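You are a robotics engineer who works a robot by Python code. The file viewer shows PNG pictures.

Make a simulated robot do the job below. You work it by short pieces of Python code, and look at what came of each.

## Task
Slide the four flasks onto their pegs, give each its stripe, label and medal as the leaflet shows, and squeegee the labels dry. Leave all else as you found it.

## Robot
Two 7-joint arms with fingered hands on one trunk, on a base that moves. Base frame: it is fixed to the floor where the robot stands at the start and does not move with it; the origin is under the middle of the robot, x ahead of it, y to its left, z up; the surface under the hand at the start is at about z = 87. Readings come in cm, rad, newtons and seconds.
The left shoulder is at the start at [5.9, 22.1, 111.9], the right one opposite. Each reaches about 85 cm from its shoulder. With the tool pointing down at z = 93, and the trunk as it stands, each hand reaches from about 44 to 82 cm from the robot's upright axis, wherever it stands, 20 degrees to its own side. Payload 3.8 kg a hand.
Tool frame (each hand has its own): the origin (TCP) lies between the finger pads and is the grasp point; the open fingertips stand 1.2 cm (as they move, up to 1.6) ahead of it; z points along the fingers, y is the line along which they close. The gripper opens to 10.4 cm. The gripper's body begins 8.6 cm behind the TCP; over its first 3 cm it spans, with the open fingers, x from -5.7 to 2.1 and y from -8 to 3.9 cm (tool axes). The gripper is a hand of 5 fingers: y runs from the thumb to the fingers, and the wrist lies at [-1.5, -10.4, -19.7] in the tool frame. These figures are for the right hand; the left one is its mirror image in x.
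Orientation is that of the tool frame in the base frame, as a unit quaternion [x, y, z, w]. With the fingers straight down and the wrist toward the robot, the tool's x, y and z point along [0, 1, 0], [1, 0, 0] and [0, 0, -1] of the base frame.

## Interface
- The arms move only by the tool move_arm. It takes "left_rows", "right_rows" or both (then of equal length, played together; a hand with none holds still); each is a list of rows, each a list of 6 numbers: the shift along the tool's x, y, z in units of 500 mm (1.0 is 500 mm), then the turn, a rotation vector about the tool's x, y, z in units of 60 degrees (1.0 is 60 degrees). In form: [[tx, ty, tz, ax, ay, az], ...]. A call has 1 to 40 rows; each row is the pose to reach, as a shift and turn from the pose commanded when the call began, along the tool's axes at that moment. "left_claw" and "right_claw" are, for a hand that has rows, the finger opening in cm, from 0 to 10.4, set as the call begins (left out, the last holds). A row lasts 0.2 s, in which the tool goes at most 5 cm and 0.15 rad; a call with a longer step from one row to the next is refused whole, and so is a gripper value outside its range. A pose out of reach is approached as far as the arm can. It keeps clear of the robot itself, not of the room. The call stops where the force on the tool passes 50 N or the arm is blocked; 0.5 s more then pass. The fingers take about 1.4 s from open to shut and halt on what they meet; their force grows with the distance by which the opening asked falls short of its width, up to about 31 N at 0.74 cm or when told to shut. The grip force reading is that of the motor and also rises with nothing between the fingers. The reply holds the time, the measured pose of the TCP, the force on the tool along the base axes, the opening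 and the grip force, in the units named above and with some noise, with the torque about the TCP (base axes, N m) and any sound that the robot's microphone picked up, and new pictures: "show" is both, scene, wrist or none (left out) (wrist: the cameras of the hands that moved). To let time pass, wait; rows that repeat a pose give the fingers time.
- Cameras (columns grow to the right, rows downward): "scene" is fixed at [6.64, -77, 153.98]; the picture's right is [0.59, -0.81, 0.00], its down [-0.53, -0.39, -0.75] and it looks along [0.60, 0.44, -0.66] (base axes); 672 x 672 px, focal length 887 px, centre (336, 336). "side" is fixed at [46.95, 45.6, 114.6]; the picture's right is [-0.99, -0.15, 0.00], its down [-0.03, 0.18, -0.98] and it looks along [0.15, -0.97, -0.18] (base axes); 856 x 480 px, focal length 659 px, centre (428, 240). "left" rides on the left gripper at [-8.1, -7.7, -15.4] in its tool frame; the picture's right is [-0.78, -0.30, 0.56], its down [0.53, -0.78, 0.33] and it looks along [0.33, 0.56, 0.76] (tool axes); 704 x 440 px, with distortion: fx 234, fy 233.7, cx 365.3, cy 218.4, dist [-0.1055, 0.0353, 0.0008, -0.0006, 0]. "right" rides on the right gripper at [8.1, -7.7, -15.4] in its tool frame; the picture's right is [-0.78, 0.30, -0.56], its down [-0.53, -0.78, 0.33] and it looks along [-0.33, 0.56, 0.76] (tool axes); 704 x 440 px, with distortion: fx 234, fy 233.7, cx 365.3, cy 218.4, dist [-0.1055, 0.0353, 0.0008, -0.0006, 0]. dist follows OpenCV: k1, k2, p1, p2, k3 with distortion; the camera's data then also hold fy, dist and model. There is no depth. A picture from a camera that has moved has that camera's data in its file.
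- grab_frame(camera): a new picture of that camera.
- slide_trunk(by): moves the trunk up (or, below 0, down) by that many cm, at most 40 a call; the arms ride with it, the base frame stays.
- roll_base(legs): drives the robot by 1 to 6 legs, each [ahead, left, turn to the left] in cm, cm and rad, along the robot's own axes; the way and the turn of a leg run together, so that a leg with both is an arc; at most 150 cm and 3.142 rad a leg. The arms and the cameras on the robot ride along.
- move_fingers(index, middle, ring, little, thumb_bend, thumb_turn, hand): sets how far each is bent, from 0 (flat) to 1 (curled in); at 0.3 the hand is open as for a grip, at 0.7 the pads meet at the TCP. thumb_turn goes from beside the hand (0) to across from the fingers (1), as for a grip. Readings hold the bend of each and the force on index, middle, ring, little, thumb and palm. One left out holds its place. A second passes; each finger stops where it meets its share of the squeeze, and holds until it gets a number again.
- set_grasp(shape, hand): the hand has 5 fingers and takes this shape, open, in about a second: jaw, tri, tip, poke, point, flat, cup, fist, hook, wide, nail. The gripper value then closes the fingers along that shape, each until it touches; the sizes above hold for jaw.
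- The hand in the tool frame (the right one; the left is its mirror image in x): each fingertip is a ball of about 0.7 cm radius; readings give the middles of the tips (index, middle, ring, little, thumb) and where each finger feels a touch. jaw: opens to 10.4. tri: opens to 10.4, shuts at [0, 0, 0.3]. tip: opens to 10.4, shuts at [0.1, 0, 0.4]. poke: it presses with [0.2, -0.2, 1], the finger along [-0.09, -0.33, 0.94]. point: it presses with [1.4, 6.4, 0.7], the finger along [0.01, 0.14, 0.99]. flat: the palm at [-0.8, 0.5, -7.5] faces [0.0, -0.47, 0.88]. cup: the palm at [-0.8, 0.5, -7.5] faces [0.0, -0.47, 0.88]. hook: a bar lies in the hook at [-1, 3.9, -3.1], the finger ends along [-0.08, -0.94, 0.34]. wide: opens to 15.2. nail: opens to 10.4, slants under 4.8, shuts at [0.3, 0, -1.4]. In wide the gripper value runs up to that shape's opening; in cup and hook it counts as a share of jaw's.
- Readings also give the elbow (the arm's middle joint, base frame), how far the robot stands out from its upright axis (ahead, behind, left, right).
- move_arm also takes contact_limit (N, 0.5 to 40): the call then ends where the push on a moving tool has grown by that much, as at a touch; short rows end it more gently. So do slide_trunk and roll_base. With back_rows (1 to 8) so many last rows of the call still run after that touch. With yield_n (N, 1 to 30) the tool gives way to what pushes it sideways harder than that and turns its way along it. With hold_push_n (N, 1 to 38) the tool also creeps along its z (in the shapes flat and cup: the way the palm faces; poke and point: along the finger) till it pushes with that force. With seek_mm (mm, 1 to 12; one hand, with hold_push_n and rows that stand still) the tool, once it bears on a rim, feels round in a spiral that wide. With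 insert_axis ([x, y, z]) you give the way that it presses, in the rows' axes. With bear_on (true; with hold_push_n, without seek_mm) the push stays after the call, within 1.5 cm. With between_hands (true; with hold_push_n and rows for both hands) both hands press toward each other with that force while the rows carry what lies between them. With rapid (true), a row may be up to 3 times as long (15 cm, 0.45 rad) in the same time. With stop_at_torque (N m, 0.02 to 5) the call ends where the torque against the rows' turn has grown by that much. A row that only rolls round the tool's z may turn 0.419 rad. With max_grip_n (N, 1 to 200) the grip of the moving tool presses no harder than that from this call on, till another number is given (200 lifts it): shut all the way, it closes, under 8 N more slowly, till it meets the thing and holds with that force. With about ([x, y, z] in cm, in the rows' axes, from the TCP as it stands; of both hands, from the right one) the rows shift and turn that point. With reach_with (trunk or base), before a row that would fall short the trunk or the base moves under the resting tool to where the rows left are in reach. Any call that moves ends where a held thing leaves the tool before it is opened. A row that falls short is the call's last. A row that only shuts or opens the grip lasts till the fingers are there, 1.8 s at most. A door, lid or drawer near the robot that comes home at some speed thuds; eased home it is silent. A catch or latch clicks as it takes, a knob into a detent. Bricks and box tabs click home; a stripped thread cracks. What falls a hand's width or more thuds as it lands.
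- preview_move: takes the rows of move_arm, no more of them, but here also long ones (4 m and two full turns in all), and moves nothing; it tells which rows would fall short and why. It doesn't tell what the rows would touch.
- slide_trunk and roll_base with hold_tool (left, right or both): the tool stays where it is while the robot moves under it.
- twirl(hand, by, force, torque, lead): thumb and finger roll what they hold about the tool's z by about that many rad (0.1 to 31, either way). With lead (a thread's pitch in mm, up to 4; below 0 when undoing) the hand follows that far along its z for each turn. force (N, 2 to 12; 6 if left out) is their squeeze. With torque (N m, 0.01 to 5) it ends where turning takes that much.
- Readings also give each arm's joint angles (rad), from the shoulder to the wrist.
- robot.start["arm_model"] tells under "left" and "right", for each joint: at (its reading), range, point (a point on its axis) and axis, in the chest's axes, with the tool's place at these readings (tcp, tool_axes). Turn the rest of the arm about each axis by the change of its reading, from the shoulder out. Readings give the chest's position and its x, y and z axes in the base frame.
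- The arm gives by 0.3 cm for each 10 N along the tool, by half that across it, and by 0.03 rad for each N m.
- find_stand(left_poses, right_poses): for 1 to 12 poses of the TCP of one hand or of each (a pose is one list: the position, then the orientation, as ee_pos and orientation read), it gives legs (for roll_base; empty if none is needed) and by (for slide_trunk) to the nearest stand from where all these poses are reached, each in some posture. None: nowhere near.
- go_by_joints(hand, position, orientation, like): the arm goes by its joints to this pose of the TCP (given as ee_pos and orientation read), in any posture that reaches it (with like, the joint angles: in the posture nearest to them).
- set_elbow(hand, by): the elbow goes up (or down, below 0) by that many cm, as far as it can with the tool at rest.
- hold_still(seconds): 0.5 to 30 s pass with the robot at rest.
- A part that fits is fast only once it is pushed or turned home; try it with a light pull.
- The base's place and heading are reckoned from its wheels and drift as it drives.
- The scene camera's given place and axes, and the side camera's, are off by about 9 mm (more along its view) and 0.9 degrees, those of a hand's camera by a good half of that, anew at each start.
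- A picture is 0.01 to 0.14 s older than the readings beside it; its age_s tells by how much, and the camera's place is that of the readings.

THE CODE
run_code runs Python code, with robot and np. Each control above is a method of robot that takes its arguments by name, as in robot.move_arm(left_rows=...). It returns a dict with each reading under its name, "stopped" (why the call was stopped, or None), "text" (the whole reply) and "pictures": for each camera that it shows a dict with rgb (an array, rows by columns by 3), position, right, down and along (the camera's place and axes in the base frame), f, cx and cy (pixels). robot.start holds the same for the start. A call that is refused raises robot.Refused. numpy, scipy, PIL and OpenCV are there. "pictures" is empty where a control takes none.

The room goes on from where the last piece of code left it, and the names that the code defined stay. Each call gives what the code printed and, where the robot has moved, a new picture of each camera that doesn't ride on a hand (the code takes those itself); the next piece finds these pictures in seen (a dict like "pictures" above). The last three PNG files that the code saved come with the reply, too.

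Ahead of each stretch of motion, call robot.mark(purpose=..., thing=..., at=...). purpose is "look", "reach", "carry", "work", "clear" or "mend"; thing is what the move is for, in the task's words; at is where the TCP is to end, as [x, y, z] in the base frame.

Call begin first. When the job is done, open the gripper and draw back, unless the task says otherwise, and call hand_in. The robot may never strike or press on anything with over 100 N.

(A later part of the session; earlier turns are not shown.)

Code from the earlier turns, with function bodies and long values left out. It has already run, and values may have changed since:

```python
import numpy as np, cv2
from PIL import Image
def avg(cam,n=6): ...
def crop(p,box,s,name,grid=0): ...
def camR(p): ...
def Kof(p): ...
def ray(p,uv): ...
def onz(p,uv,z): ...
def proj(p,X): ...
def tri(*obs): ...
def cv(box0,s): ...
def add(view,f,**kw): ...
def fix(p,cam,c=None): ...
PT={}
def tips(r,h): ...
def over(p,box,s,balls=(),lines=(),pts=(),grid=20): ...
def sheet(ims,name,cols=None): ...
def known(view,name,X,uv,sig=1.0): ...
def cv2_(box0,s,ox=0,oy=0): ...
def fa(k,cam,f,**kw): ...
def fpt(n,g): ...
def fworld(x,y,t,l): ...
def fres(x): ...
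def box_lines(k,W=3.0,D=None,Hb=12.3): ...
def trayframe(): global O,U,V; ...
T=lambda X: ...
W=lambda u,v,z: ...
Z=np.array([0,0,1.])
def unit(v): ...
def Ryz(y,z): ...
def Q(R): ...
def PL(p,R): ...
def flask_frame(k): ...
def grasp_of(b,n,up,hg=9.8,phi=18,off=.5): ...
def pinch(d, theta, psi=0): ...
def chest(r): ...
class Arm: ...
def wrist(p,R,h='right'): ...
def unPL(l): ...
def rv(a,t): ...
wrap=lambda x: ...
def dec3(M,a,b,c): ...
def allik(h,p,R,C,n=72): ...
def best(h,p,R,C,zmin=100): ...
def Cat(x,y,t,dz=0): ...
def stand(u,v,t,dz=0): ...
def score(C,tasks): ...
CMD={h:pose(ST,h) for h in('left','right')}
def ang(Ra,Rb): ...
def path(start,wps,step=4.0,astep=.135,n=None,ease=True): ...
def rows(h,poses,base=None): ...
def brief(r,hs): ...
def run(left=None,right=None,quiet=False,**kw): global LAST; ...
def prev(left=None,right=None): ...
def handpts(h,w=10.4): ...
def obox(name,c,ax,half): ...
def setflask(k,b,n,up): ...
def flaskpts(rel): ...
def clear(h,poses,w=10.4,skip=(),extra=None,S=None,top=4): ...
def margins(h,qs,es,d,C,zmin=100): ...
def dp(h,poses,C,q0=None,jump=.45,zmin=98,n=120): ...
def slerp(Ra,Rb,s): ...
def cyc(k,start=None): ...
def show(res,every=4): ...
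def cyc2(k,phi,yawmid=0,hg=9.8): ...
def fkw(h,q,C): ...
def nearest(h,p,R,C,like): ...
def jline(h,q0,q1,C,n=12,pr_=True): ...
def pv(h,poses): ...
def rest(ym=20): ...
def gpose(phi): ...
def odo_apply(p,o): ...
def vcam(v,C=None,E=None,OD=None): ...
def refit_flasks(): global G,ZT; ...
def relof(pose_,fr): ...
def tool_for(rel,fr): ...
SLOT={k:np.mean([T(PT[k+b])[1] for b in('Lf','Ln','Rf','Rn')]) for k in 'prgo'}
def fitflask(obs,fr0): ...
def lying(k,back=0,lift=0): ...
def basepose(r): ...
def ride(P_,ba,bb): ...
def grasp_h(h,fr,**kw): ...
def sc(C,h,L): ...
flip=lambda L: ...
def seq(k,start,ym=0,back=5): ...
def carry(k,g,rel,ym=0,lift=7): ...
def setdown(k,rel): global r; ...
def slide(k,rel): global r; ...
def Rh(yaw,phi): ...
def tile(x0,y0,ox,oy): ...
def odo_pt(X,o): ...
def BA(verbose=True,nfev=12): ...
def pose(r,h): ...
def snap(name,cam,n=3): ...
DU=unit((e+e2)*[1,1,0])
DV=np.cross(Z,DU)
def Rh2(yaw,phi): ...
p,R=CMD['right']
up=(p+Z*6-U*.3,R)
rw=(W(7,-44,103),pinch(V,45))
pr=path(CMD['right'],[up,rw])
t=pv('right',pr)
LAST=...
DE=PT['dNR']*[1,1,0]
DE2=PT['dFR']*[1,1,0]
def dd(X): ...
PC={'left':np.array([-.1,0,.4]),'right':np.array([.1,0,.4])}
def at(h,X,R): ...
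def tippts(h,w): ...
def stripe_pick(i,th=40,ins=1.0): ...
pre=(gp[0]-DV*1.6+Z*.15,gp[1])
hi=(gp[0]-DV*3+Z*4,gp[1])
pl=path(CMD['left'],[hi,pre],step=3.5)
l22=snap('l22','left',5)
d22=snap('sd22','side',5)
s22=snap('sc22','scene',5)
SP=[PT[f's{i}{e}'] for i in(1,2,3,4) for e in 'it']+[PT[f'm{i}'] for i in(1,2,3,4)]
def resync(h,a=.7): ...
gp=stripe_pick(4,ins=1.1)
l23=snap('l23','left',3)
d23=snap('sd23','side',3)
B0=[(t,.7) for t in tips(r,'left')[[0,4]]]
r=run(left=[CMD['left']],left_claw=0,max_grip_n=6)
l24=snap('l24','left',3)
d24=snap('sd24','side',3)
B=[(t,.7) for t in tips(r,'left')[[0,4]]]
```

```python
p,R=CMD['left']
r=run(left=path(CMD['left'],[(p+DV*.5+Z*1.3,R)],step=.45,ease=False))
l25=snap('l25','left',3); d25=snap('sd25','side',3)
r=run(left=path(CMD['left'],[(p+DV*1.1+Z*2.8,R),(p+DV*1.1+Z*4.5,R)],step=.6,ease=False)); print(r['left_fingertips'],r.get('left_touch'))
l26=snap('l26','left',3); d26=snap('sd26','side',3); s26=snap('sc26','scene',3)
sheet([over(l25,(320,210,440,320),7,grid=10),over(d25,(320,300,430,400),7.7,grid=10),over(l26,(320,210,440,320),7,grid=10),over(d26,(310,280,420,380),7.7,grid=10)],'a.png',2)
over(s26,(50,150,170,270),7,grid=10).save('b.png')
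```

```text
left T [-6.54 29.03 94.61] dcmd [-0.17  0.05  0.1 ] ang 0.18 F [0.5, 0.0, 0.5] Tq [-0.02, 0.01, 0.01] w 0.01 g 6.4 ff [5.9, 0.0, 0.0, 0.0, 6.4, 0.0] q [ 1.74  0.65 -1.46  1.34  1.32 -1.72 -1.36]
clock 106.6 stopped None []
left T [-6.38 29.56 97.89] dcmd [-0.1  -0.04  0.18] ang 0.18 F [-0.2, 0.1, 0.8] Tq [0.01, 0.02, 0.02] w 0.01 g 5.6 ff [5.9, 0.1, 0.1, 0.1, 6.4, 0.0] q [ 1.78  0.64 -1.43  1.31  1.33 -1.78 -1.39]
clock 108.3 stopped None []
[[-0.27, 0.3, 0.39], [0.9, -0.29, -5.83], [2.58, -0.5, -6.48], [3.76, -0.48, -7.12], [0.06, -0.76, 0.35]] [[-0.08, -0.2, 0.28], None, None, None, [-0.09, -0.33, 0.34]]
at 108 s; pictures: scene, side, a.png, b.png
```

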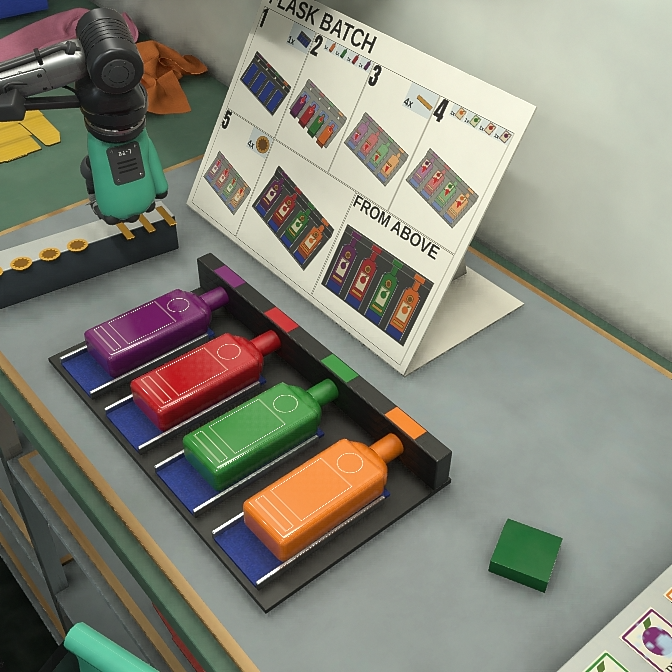

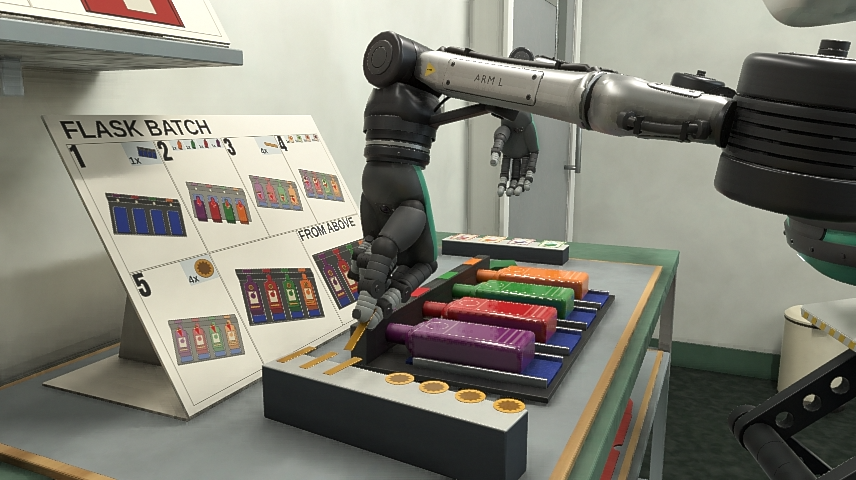

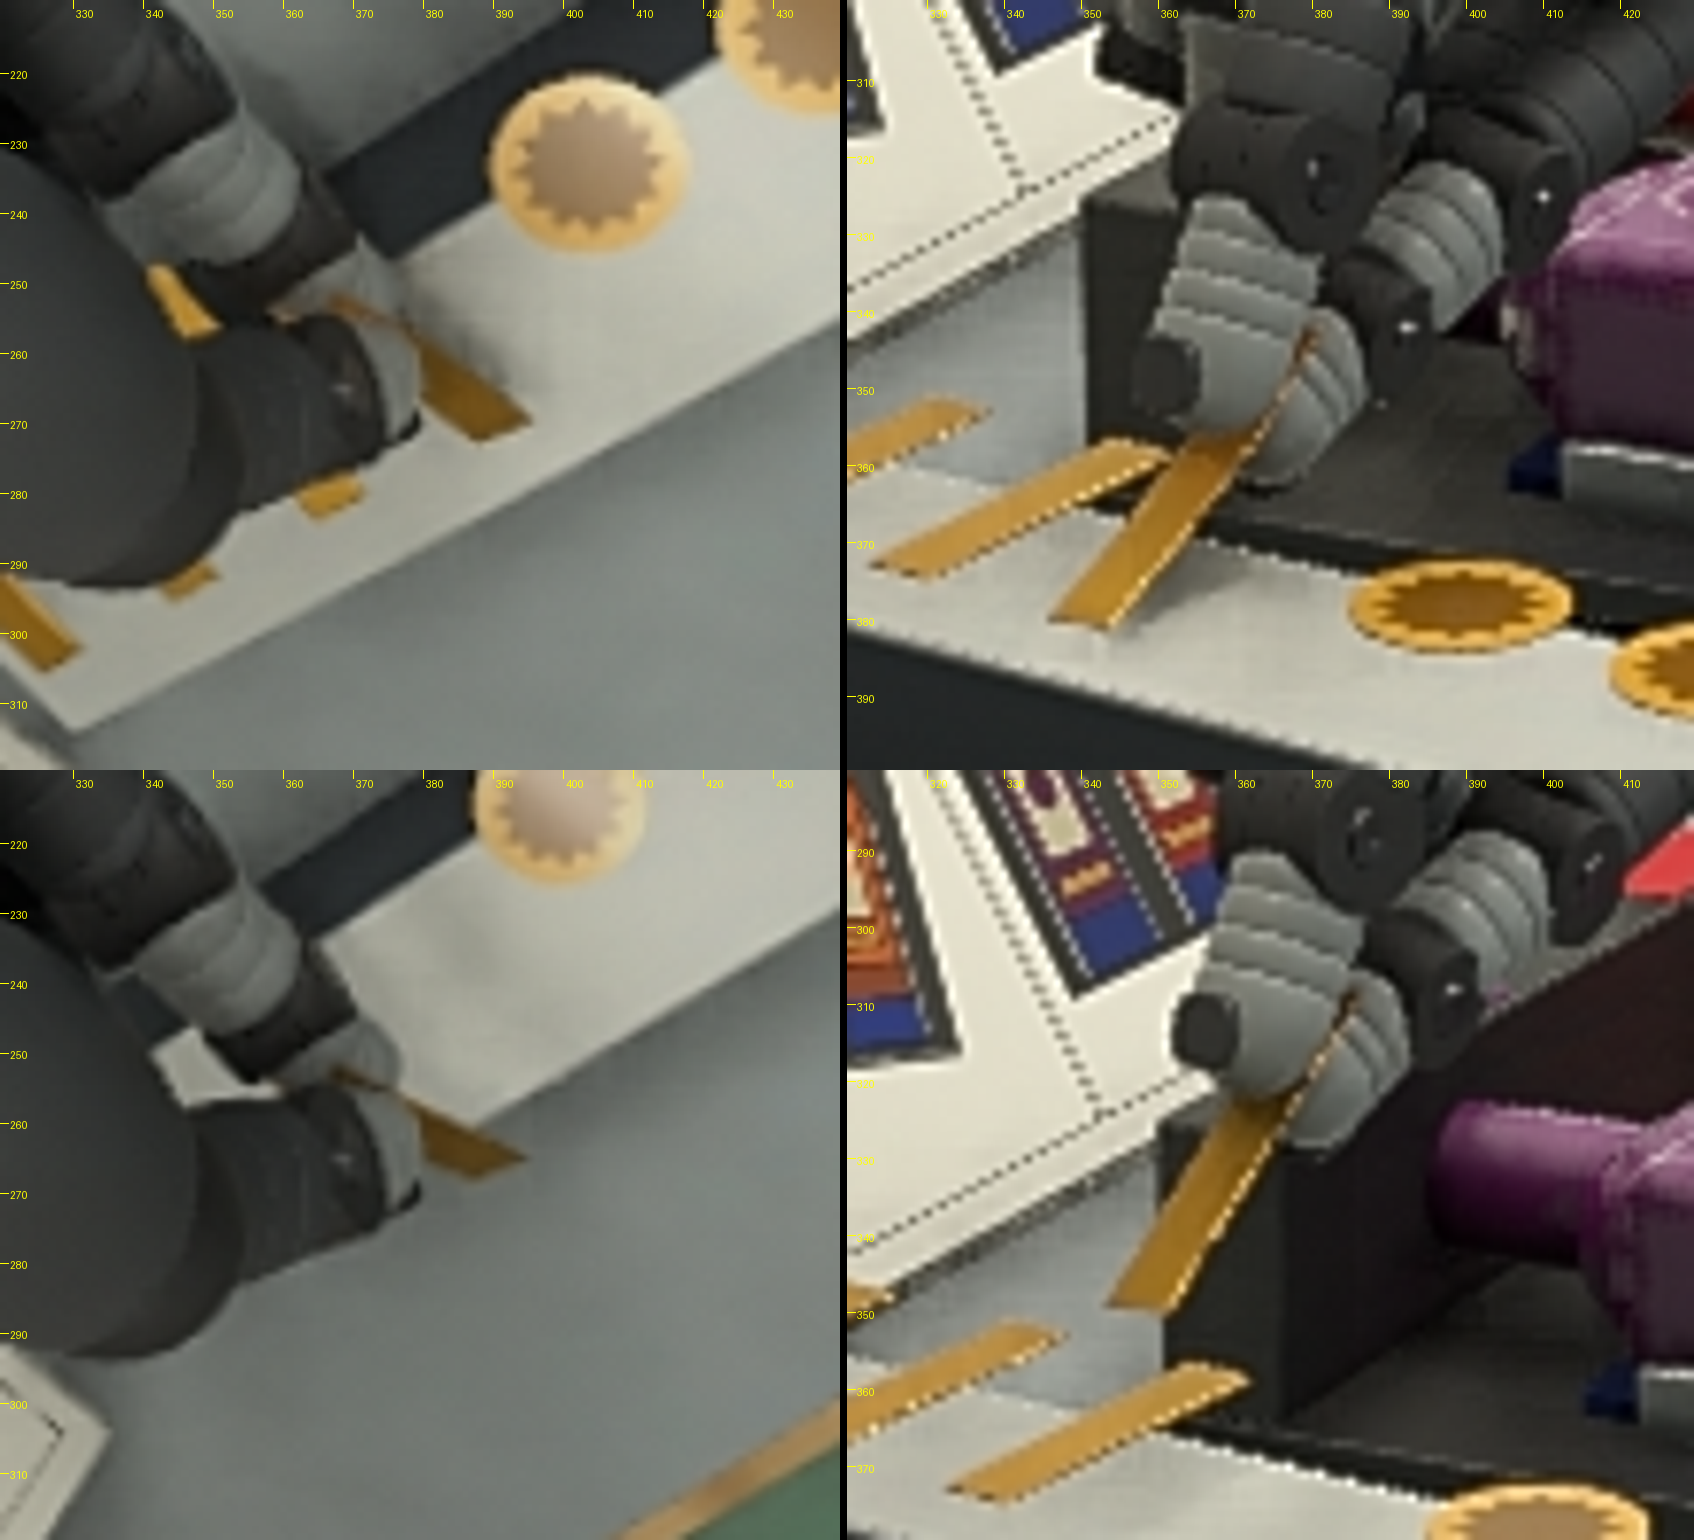

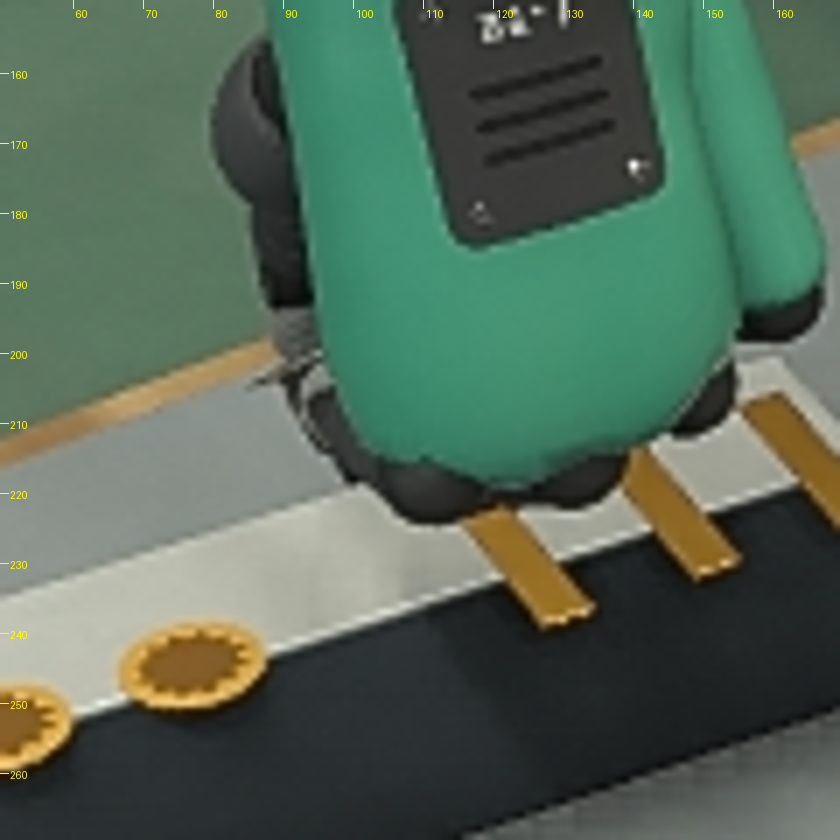

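```python
fd=cv2_((310,280),7.7,847,770); fl=cv2_((320,210),7,0,770); fs_=cv((50,150),7)
pL,RL=pose(LAST,'left')
for nm_,a_,b_ in [('far+u',fd(1107,1303),fl(472,1178)),('far-u',fd(1172,1313),fl(527,1157))]:
    X,e=tri((d26,a_),(l26,b_)); print(nm_,T(X),RL.T@(X-pL),e)
X,e=tri((d26,fd(1172,1313)),(l26,fl(527,1157)),(s26,fs_(250,385))); print(T(X),RL.T@(X-pL),e)
for c_ in [(333,1070),(275,1085)]:
    X,e=tri((d26,fd(1355,992)),(l26,fl(*c_))); print('near',T(X),RL.T@(X-pL),e)
print(tips(LAST,'left'))
print(LAST['text'])
```

```text
far+u [-5.76 32.63 95.78] [ 0.25 -0.39  3.74] [array([1.2, 0.8]), array([-0.5,  1.1])]
far-u [-6.62 32.8  95.88] [-0.63 -0.51  3.73] [array([0.9, 0.5]), array([-0.4,  0.8])]
[-6.55 32.77 95.88] [-0.55 -0.48  3.72] [array([0.3, 0.3]), array([-1.2,  1. ]), array([-0.9,  0.4])]
near [-6.93 29.3  98.42] [-0.52 -0.2  -0.59] [array([1.1, 0.7]), array([-0.6,  1.2])]
near [-6.5  28.92 98.38] [-0.05  0.04 -0.82] [array([-1.1, -0.7]), array([ 0.6, -1.3])]
[[ 60.58  -6.68  97.41]
 [ 60.02 -11.19 101.86]
 [ 61.44 -12.16 102.43]
 [ 62.35 -13.07 102.83]
 [ 61.13  -6.2   98.25]]
clock: 108.3
left_ee_pos: [60.91, -6.66, 97.89]
left_orientation: [0.889, -0.174, 0.081, -0.415]
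left_wrist_force: [-0.2, 0.1, 0.8]
left_wrist_torque: [0.01, 0.02, 0.02]
left_grip_width: 0.01
left_gripper_force: 5.6
left_shape: tip
left_bend: [0.7, 1.0, 1.0, 1.0, 0.7, 1.0]
left_finger forces: [5.9, 0.1, 0.1, 0.1, 6.4, 0.0]
left_fingertips: [[-0.27, 0.3, 0.39], [0.9, -0.29, -5.83], [2.58, -0.5, -6.48], [3.76, -0.48, -7.12], [0.06, -0.76, 0.35]]
left_touch: [[-0.08, -0.2, 0.28], -, -, -, [-0.09, -0.33, 0.34]]
left_joint angles: [1.784, 0.642, -1.433, 1.311, 1.333, -1.778, -1.393]
left_elbow: [30.93, 1.34, 113.21]
right_ee_pos: [54.3, -81.22, 102.92]
right_orientation: [0.915, -0.123, 0.05, -0.38]
right_wrist_force: [0.0, 0.4, 0.3]
right_wrist_torque: [-0.02, -0.06, 0.01]
right_grip_width: 7.28
right_gripper_force: 0.1
right_shape: jaw
right_bend: [0.42, 0.42, 0.42, 0.43, 0.42, 0.99]
right_finger forces: [0.1, 0.0, 0.0, 0.1, 0.0, 0.1]
right_fingertips: [[0.59, 4.36, 0.34], [-1.13, 4.36, 0.4], [-2.66, 4.34, 0.07], [-4.38, 4.5, -1.33], [0.0, -4.51, 0.34]]
right_joint angles: [2.503, 1.335, -2.131, 1.391, 1.833, -1.73, 1.946]
right_elbow: [19.04, -86.91, 117.16]
left joints allow a turn about the tool's z of: [1.745, -2.793]
trunk travel left (down, up): [-19.9, 25.7]
robot x, y, heading: [2.1, -38.4, 0.06]
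stands out: [64.0, 32.3, 44.3, 56.4]
chest position: [4.17, -37.92, 112.58]
chest axes: [[0.983, 0.0608, -0.1733], [-0.0617, 0.9981, 0.0001], [0.173, 0.0106, 0.9849]]
at 108 s; pictures: none, as the robot has not moved
```

```python
def sframe(a,b):
    a=unit(np.array(a,float)); b=np.array(b,float); b=unit(b-a*(a@b)); return np.c_[b,np.cross(a,b),a]
def put(E,S,X,d,ths):
    # E: far-end centre in tool frame, S sticker frame in tool; X world target of far end
    R=pinch(d,ths)@S.T; return X-R@E,R
E1=np.array([-.17,-.44,3.73]); S1=sframe([-.09,-.27,4.35],[.88,.14,0])
ZF=92.32
for k in 'prgo':
    print(k,{n[2:]:T(PT[n]).round(2).tolist() for n in PT if n.startswith('L'+k)})
Xf=W(-14.51,14.27+2.2,ZF+.03)
tp=put(E1,S1,Xf,V,32); hov=(tp[0]+.7*Z,tp[1])
print(T(tp[0]))
via=(W(-11,20,97.6),slerp(CMD['left'][1],tp[1],.6))
ps=path(CMD['left'],[via,hov],step=3.5)
print([T(p).round(1).tolist() for p,R in ps])
clear('left',ps+[(tp[0]-.55*Z-.22*V,tp[1])],S=np.vstack([tippts('left',0),[*E1,.05]]))
print(pv('left',ps+[tp]))
for k in 'rgo':
    t2=put(E1,S1,W(-14.51,SLOT[k]+2.2,ZF),V,32); print(k,pv('left',path(CMD['left'],[(t2[0]+4*Z,t2[1]),t2,(t2[0]-2*V-.5*Z,t2[1])])))
```

```text
p {'BL': [-13.23, 16.34, 92.36], 'BR': [-13.24, 12.12, 92.39], 'C': [-5.97, 14.23, 92.38], 'sBL': [-14.96, 16.39, 92.37], 'sBR': [-14.91, 12.11, 92.39], 'sTL': [-14.11, 16.4, 92.37], 'sTR': [-14.11, 12.15, 92.42]}
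r {'C': [-5.98, 4.69, 92.41], 'TL': [-7.52, 6.79, 92.39], 'TR': [-7.55, 2.6, 92.39], 'BL': [-13.24, 6.82, 92.38], 'BR': [-13.24, 2.59, 92.38], 'sBR': [-14.87, 2.56, 92.39], 'sTL': [-14.13, 6.81, 92.37], 'sTR': [-14.09, 2.62, 92.37]}
g {}
o {'BL': [-13.24, -12.23, 92.4], 'BR': [-13.23, -16.43, 92.41], 'TL': [-7.58, -12.14, 92.38], 'TR': [-7.55, -16.33, 92.36], 'sBL': [-14.93, -12.22, 92.38], 'sBR': [-14.87, -16.46, 92.39], 'sTL': [-14.14, -12.22, 92.38], 'sTR': [-14.09, -16.45, 92.4], 'C': [-5.93, -14.24, 92.37]}
[-14.39  13.19  94.18]
[[-7.1, 28.0, 97.7], [-8.6, 25.0, 97.7], [-10.0, 22.0, 97.6], [-11.5, 19.0, 97.5], [-12.9, 16.1, 96.5], [-13.9, 14.1, 95.4], [-14.4, 13.2, 94.9]]
clear left 8 rows [(-0.6, 'fp', 7, (-0.2, -0.4, 3.7)), (0.26, 'fr', 7, (-0.5, 3.3, -4.6)), (2.08, 'tray', 7, (-0.2, -0.4, 3.7)), (2.75, 'disp', 0, (-0.2, -0.4, 3.7))]
every row is in reach
r every row is in reach
g every row is in reach
o every row is in reach
at 108 s; pictures: scene, side
```

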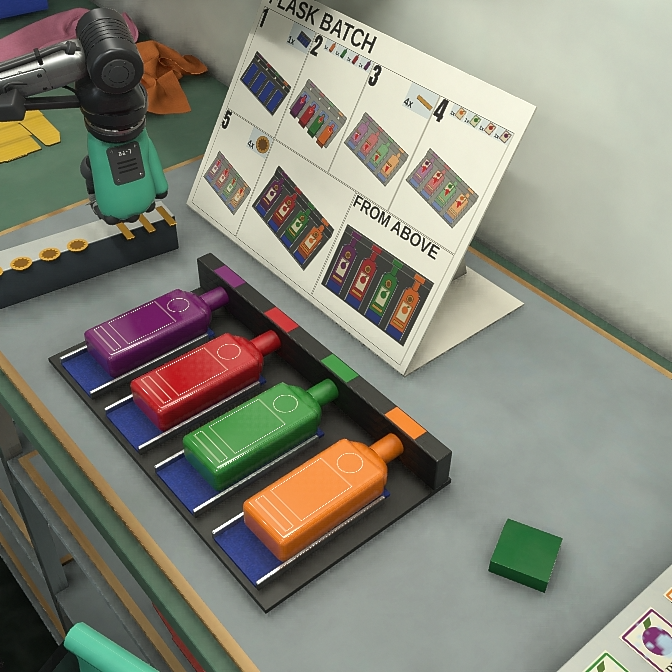

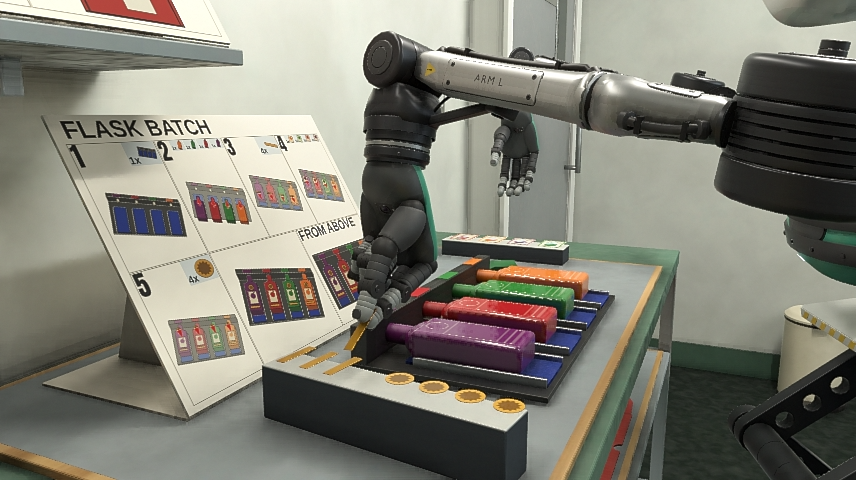

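```python
ZF=92.38
sG=snap('sG','scene',6)
Xf=W(-14.51,14.26+2.2,ZF+.03)
tp=put(E1,S1,Xf,V,34); hov=(tp[0]+.7*Z,tp[1])
via=(W(-11,20,97.6),slerp(CMD['left'][1],tp[1],.6))
ps=path(CMD['left'],[via,hov],step=3.5)
robot.mark(purpose='carry',thing='stripe for the purple flask',at=list(map(float,tp[0])))
r=run(left=ps)
l27=snap('l27','left',4); d27=snap('d27','side',4); s27=snap('s27','scene',4)
def box_at(p,X,w,h=None):
    h=h or w; u=proj(p,X); return (int(u[0]-w/2),int(u[1]-h/2),int(u[0]-w/2)+w,int(u[1]-h/2)+h)
def rect(uc,vc,du,dv,z): return [W(uc-du/2,vc-dv/2,z),W(uc+du/2,vc-dv/2,z),W(uc+du/2,vc+dv/2,z),W(uc-du/2,vc+dv/2,z),W(uc-du/2,vc-dv/2,z)]
def stk(h,E,S,w,L):
    p,R=pose(LAST,h); b,n,a=S.T
    return [p+R@x for x in (E-b*w/2,E+b*w/2,E+b*w/2-a*L,E-b*w/2-a*L,E-b*w/2)]
Xc=W(-14.51,15,93)
ims=[over(p,box_at(p,Xc,90),7,lines=[rect(-14.51,14.26,.82,4.25,ZF),stk('left',E1,S1,.9,4.4)]) for p in (l27,d27,s27)]
ims+=[over(p,box_at(p,Xc,90),7) for p in (l27,d27,s27)]
sheet(ims,'a.png',3)
print([box_at(p,Xc,90) for p in (l27,d27,s27)])
```

```text
left T [-14.32  13.27  95.18] dcmd [0.07 0.01 0.13] ang 0.28 F [-0.9, 0.6, 1.1] Tq [0.01, 0.01, -0.02] w 0.01 g 6.3 ff [5.7, 0.0, 0.0, 0.0, 6.4, 0.0] q [ 1.78  0.62 -1.51  1.88  1.36 -1.78 -0.58]
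clock 110.2 stopped None []
[(340, 209, 430, 299), (467, 287, 557, 377), (57, 284, 147, 374)]
at 110 s; pictures: scene, side, a.png
```

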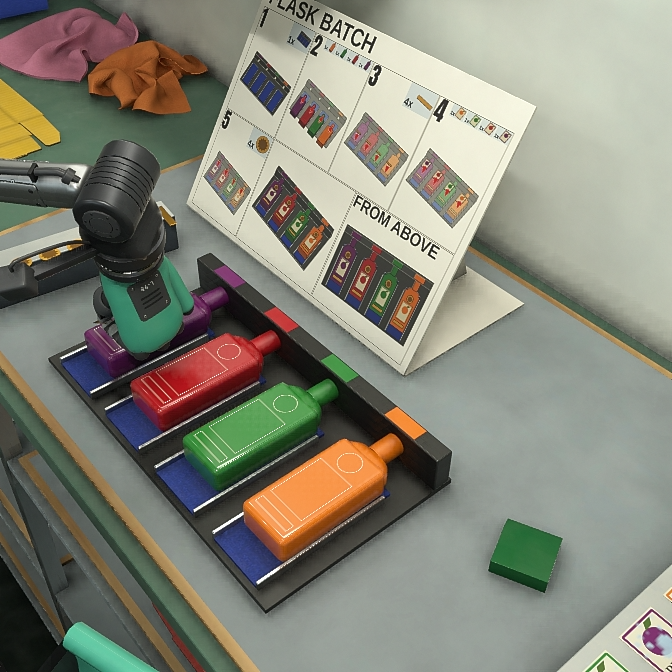

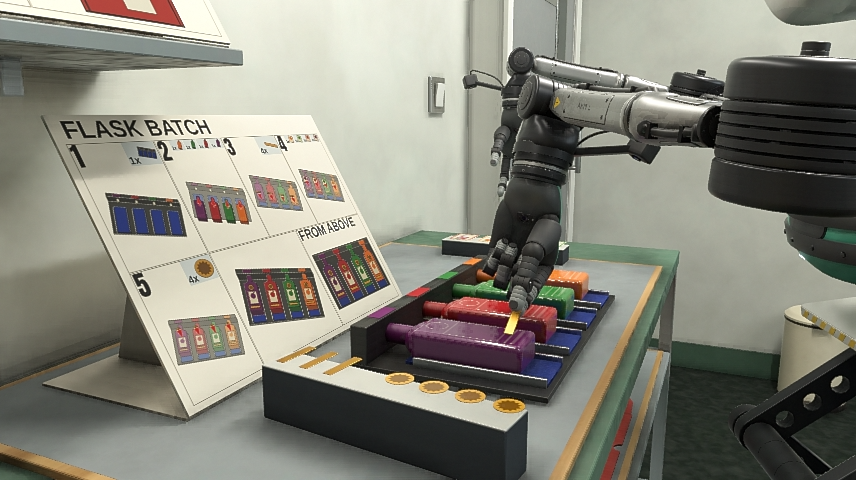

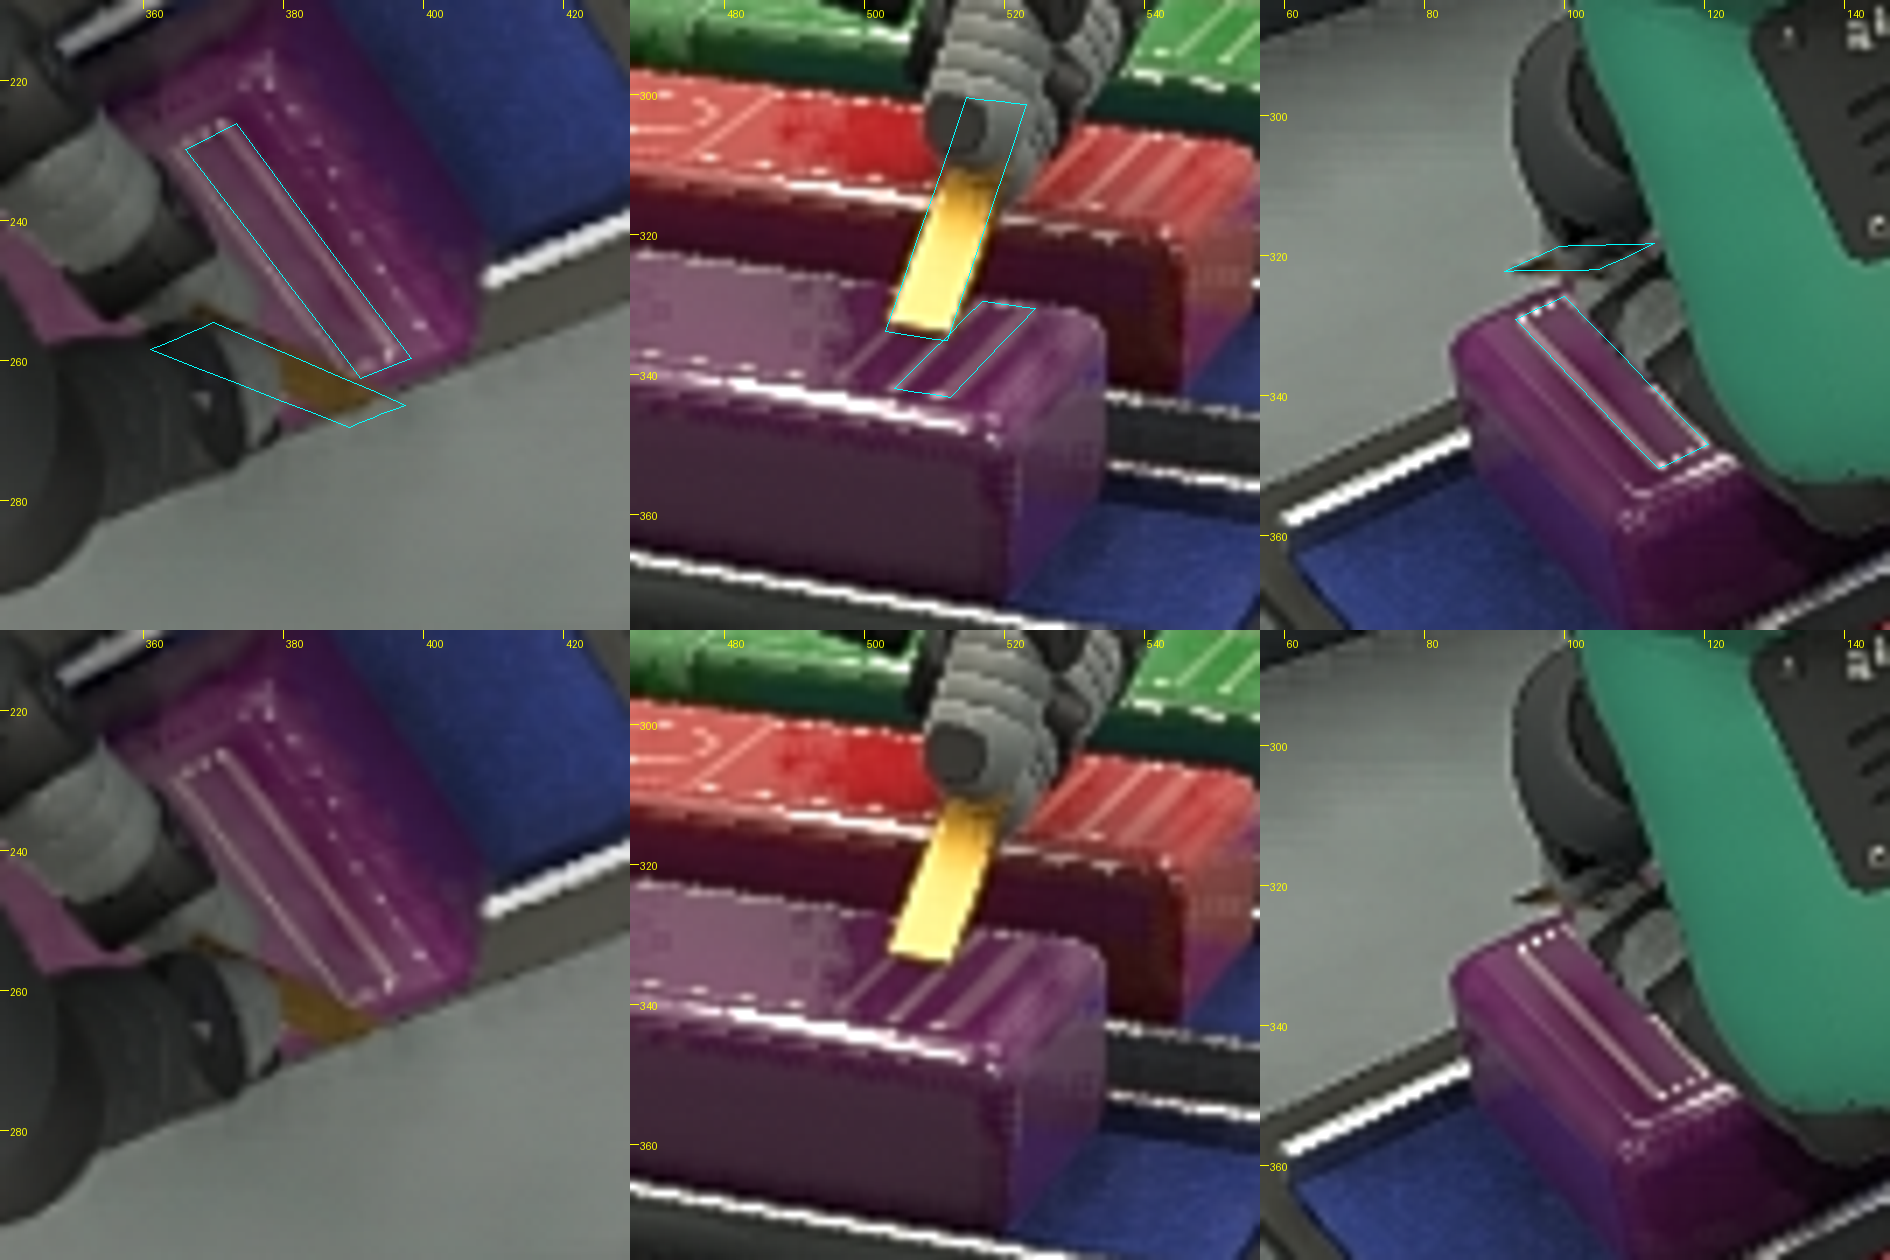

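```python
fd=cv2_((467,287),7,630,630); fs_=cv2_((57,284),7,1260,630); fl=cv2_((340,209),7,0,630)
X,e=tri((d27,fd(950,963)),(s27,fs_(1511,899))); print(T(X),e)
print([T(x).round(2) for x in stk('left',E1,S1,.9,4.4)])
print(T(onz(d27,fd(888,950),X[2])),T(onz(d27,fd(950,963),X[2])))
print('outline in side',T(onz(d27,fd(887,1020),ZF)),T(onz(d27,fd(940,1027),ZF)))
print('outline in left',[T(onz(l27,fl(*q),ZF)).round(2) for q in [(175,778),(224,752),(353,1007),(398,985)]])
Image.fromarray(np.clip(l27['rgb'],0,255).astype('uint8')).resize((1408,880),Image.LANCZOS).save('a.png')
```

```text
[-14.86  16.35  93.32] [array([-0.3, -0.2]), array([-0.2,  0.2])]
[array([-14.88,  16.48,  93.23]), array([-13.98,  16.48,  93.24]), array([-14.  ,  12.84,  95.7 ]), array([-14.9 ,  12.84,  95.7 ]), array([-14.88,  16.48,  93.23])]
[-13.93  16.21  93.32] [-14.89  16.39  93.32]
outline in side [-14.02  16.47  92.38] [-14.79  16.44  92.38]
outline in left [array([-13.98,  12.05,  92.38]), array([-14.79,  12.04,  92.38]), array([-14.01,  16.32,  92.38]), array([-14.79,  16.26,  92.38])]
at 110 s; pictures: a.png
```

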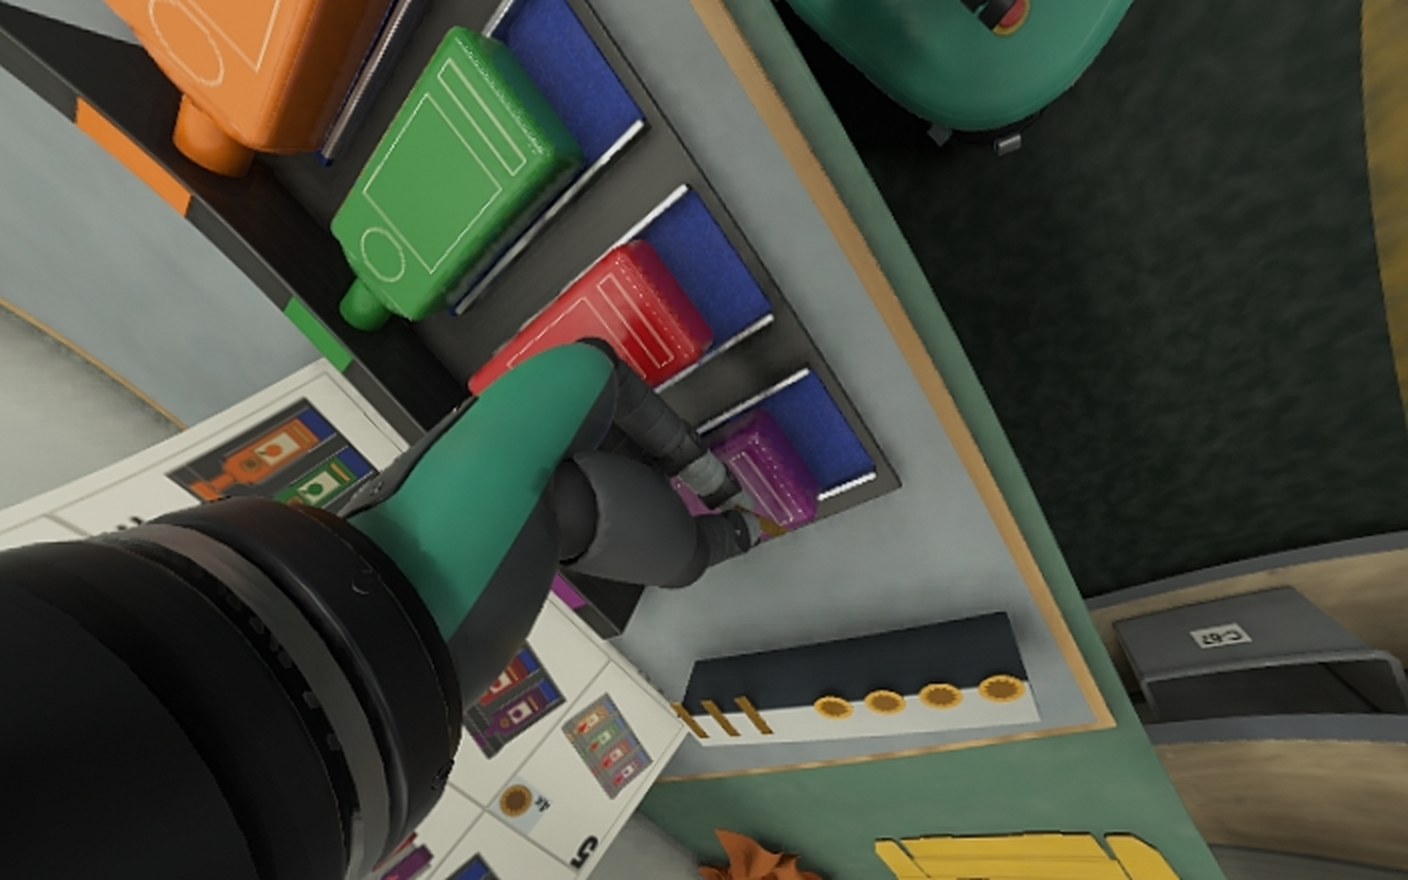

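```python
for a_,b_ in [((950,963),(380,1023)),((888,950),(335,1040))]:
    X,e=tri((d27,fd(*a_)),(l27,fl(*b_))); print(T(X),e)
p0,R0=CMD['left']
t1=p0+V*.08-U*.03-Z*.9; t2=t1-Z*.4-V*.17
r=run(left=[(p0+(t1-p0)*.6,R0),(t1,R0),(t2,R0)])
l28=snap('l28','left',4); d28=snap('d28','side',4); s28=snap('s28','scene',4)
def look(vs,Xc,w=90,s=7,lines=(),name='a.png',both=False,pts=()):
    bs=[box_at(p,Xc,w) for p in vs]
    ims=[over(p,b,s,lines=lines,pts=pts) for p,b in zip(vs,bs)]
    if both: ims+=[over(p,b,s) for p,b in zip(vs,bs)]
    sheet(ims,name,len(vs)); n=len(vs)
    return [cv2_(b[:2],s,i*w*s,w*s if both else 0) for i,b in enumerate(bs)]
fl,fd,fs_=look((l28,d28,s28),W(-14.51,15,92.8),70,9)
```

```text
[-14.76  16.12  93.25] [array([-0.5, -0.4]), array([ 0.5, -0.4])]
[-13.94  16.14  93.27] [array([0.3, 0.3]), array([-0.3,  0.3])]
left T [-14.29  13.13  93.86] dcmd [ 0.11 -0.05  0.11] ang 0.18 F [0.3, 1.0, -0.3] Tq [0.03, 0.0, -0.03] w 0.01 g 6.5 ff [6.5, 0.0, 0.1, 0.1, 7.2, 0.1] q [ 1.76  0.62 -1.52  1.89  1.33 -1.77 -0.57]
clock 111.1 stopped None []
at 111 s; pictures: scene, side, a.png
```

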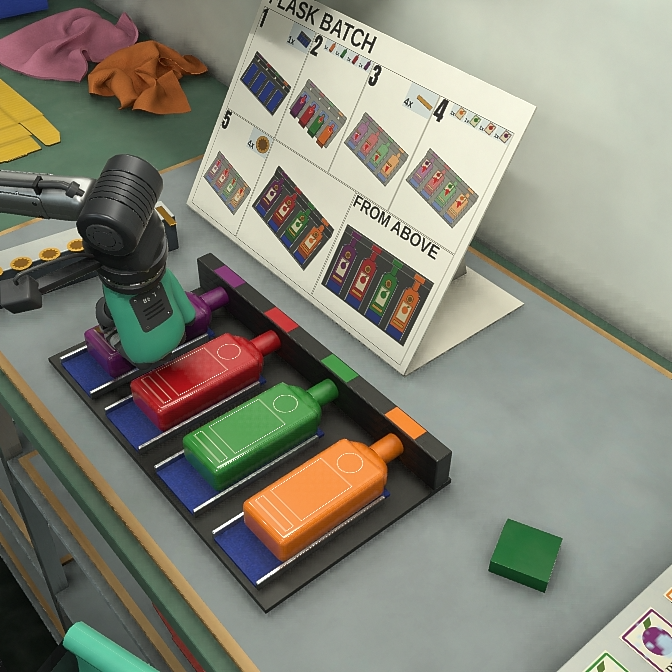

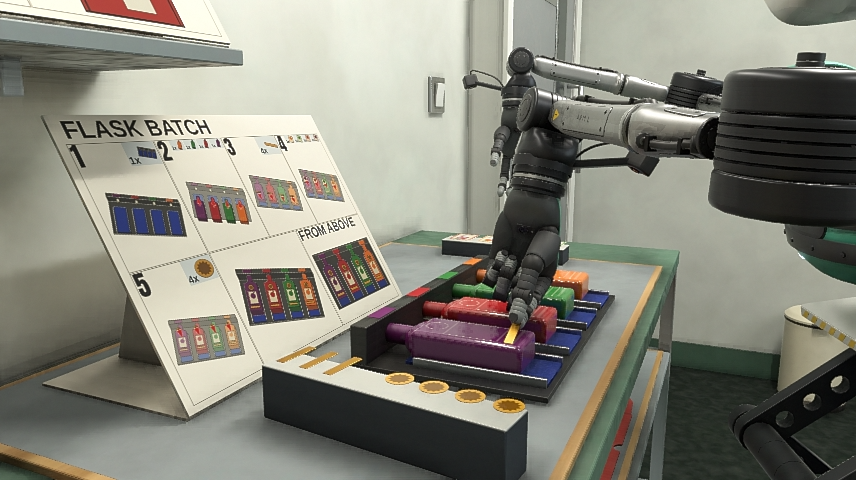

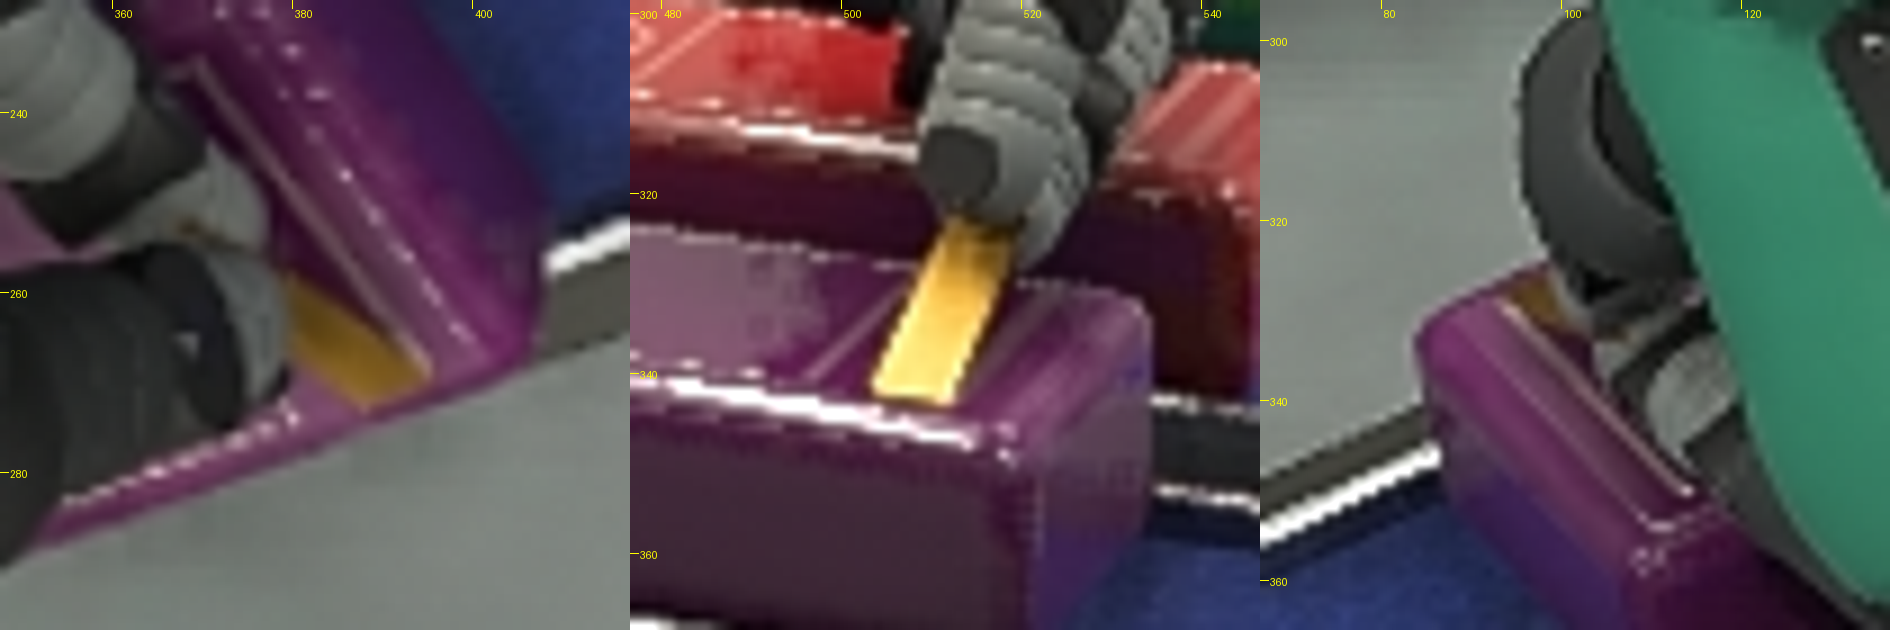

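```python
p0,R0=CMD['left']; p0=p0-U*.08
robot.mark(purpose='clear',thing='stripe on the purple flask',at=list(map(float,p0-2.1*V+.3*Z)))
r=run(left=[(p0,R0),(p0,R0),(p0-.5*V+.05*Z,R0),(p0-1.3*V+.15*Z,R0),(p0-2.1*V+.3*Z,R0)],left_claw=.7)
l29=snap('l29','left',4); d29=snap('d29','side',4); s29=snap('s29','scene',4)
fl,fd,fs_=look((l29,d29,s29),W(-14.51,14.2,92.8),70,9)
```

```text
left T [-14.38  10.99  94.3 ] dcmd [ 0.09 -0.09  0.25] ang 0.26 F [-0.2, -0.4, 0.0] Tq [0.01, 0.0, 0.0] w 0.75 g 0.1 ff [0.8, 0.0, 0.0, 0.0, 0.0, 0.0] q [ 1.76  0.56 -1.52  1.88  1.35 -1.78 -0.52]
clock 113.5 stopped None []
at 114 s; pictures: scene, side, a.png
```

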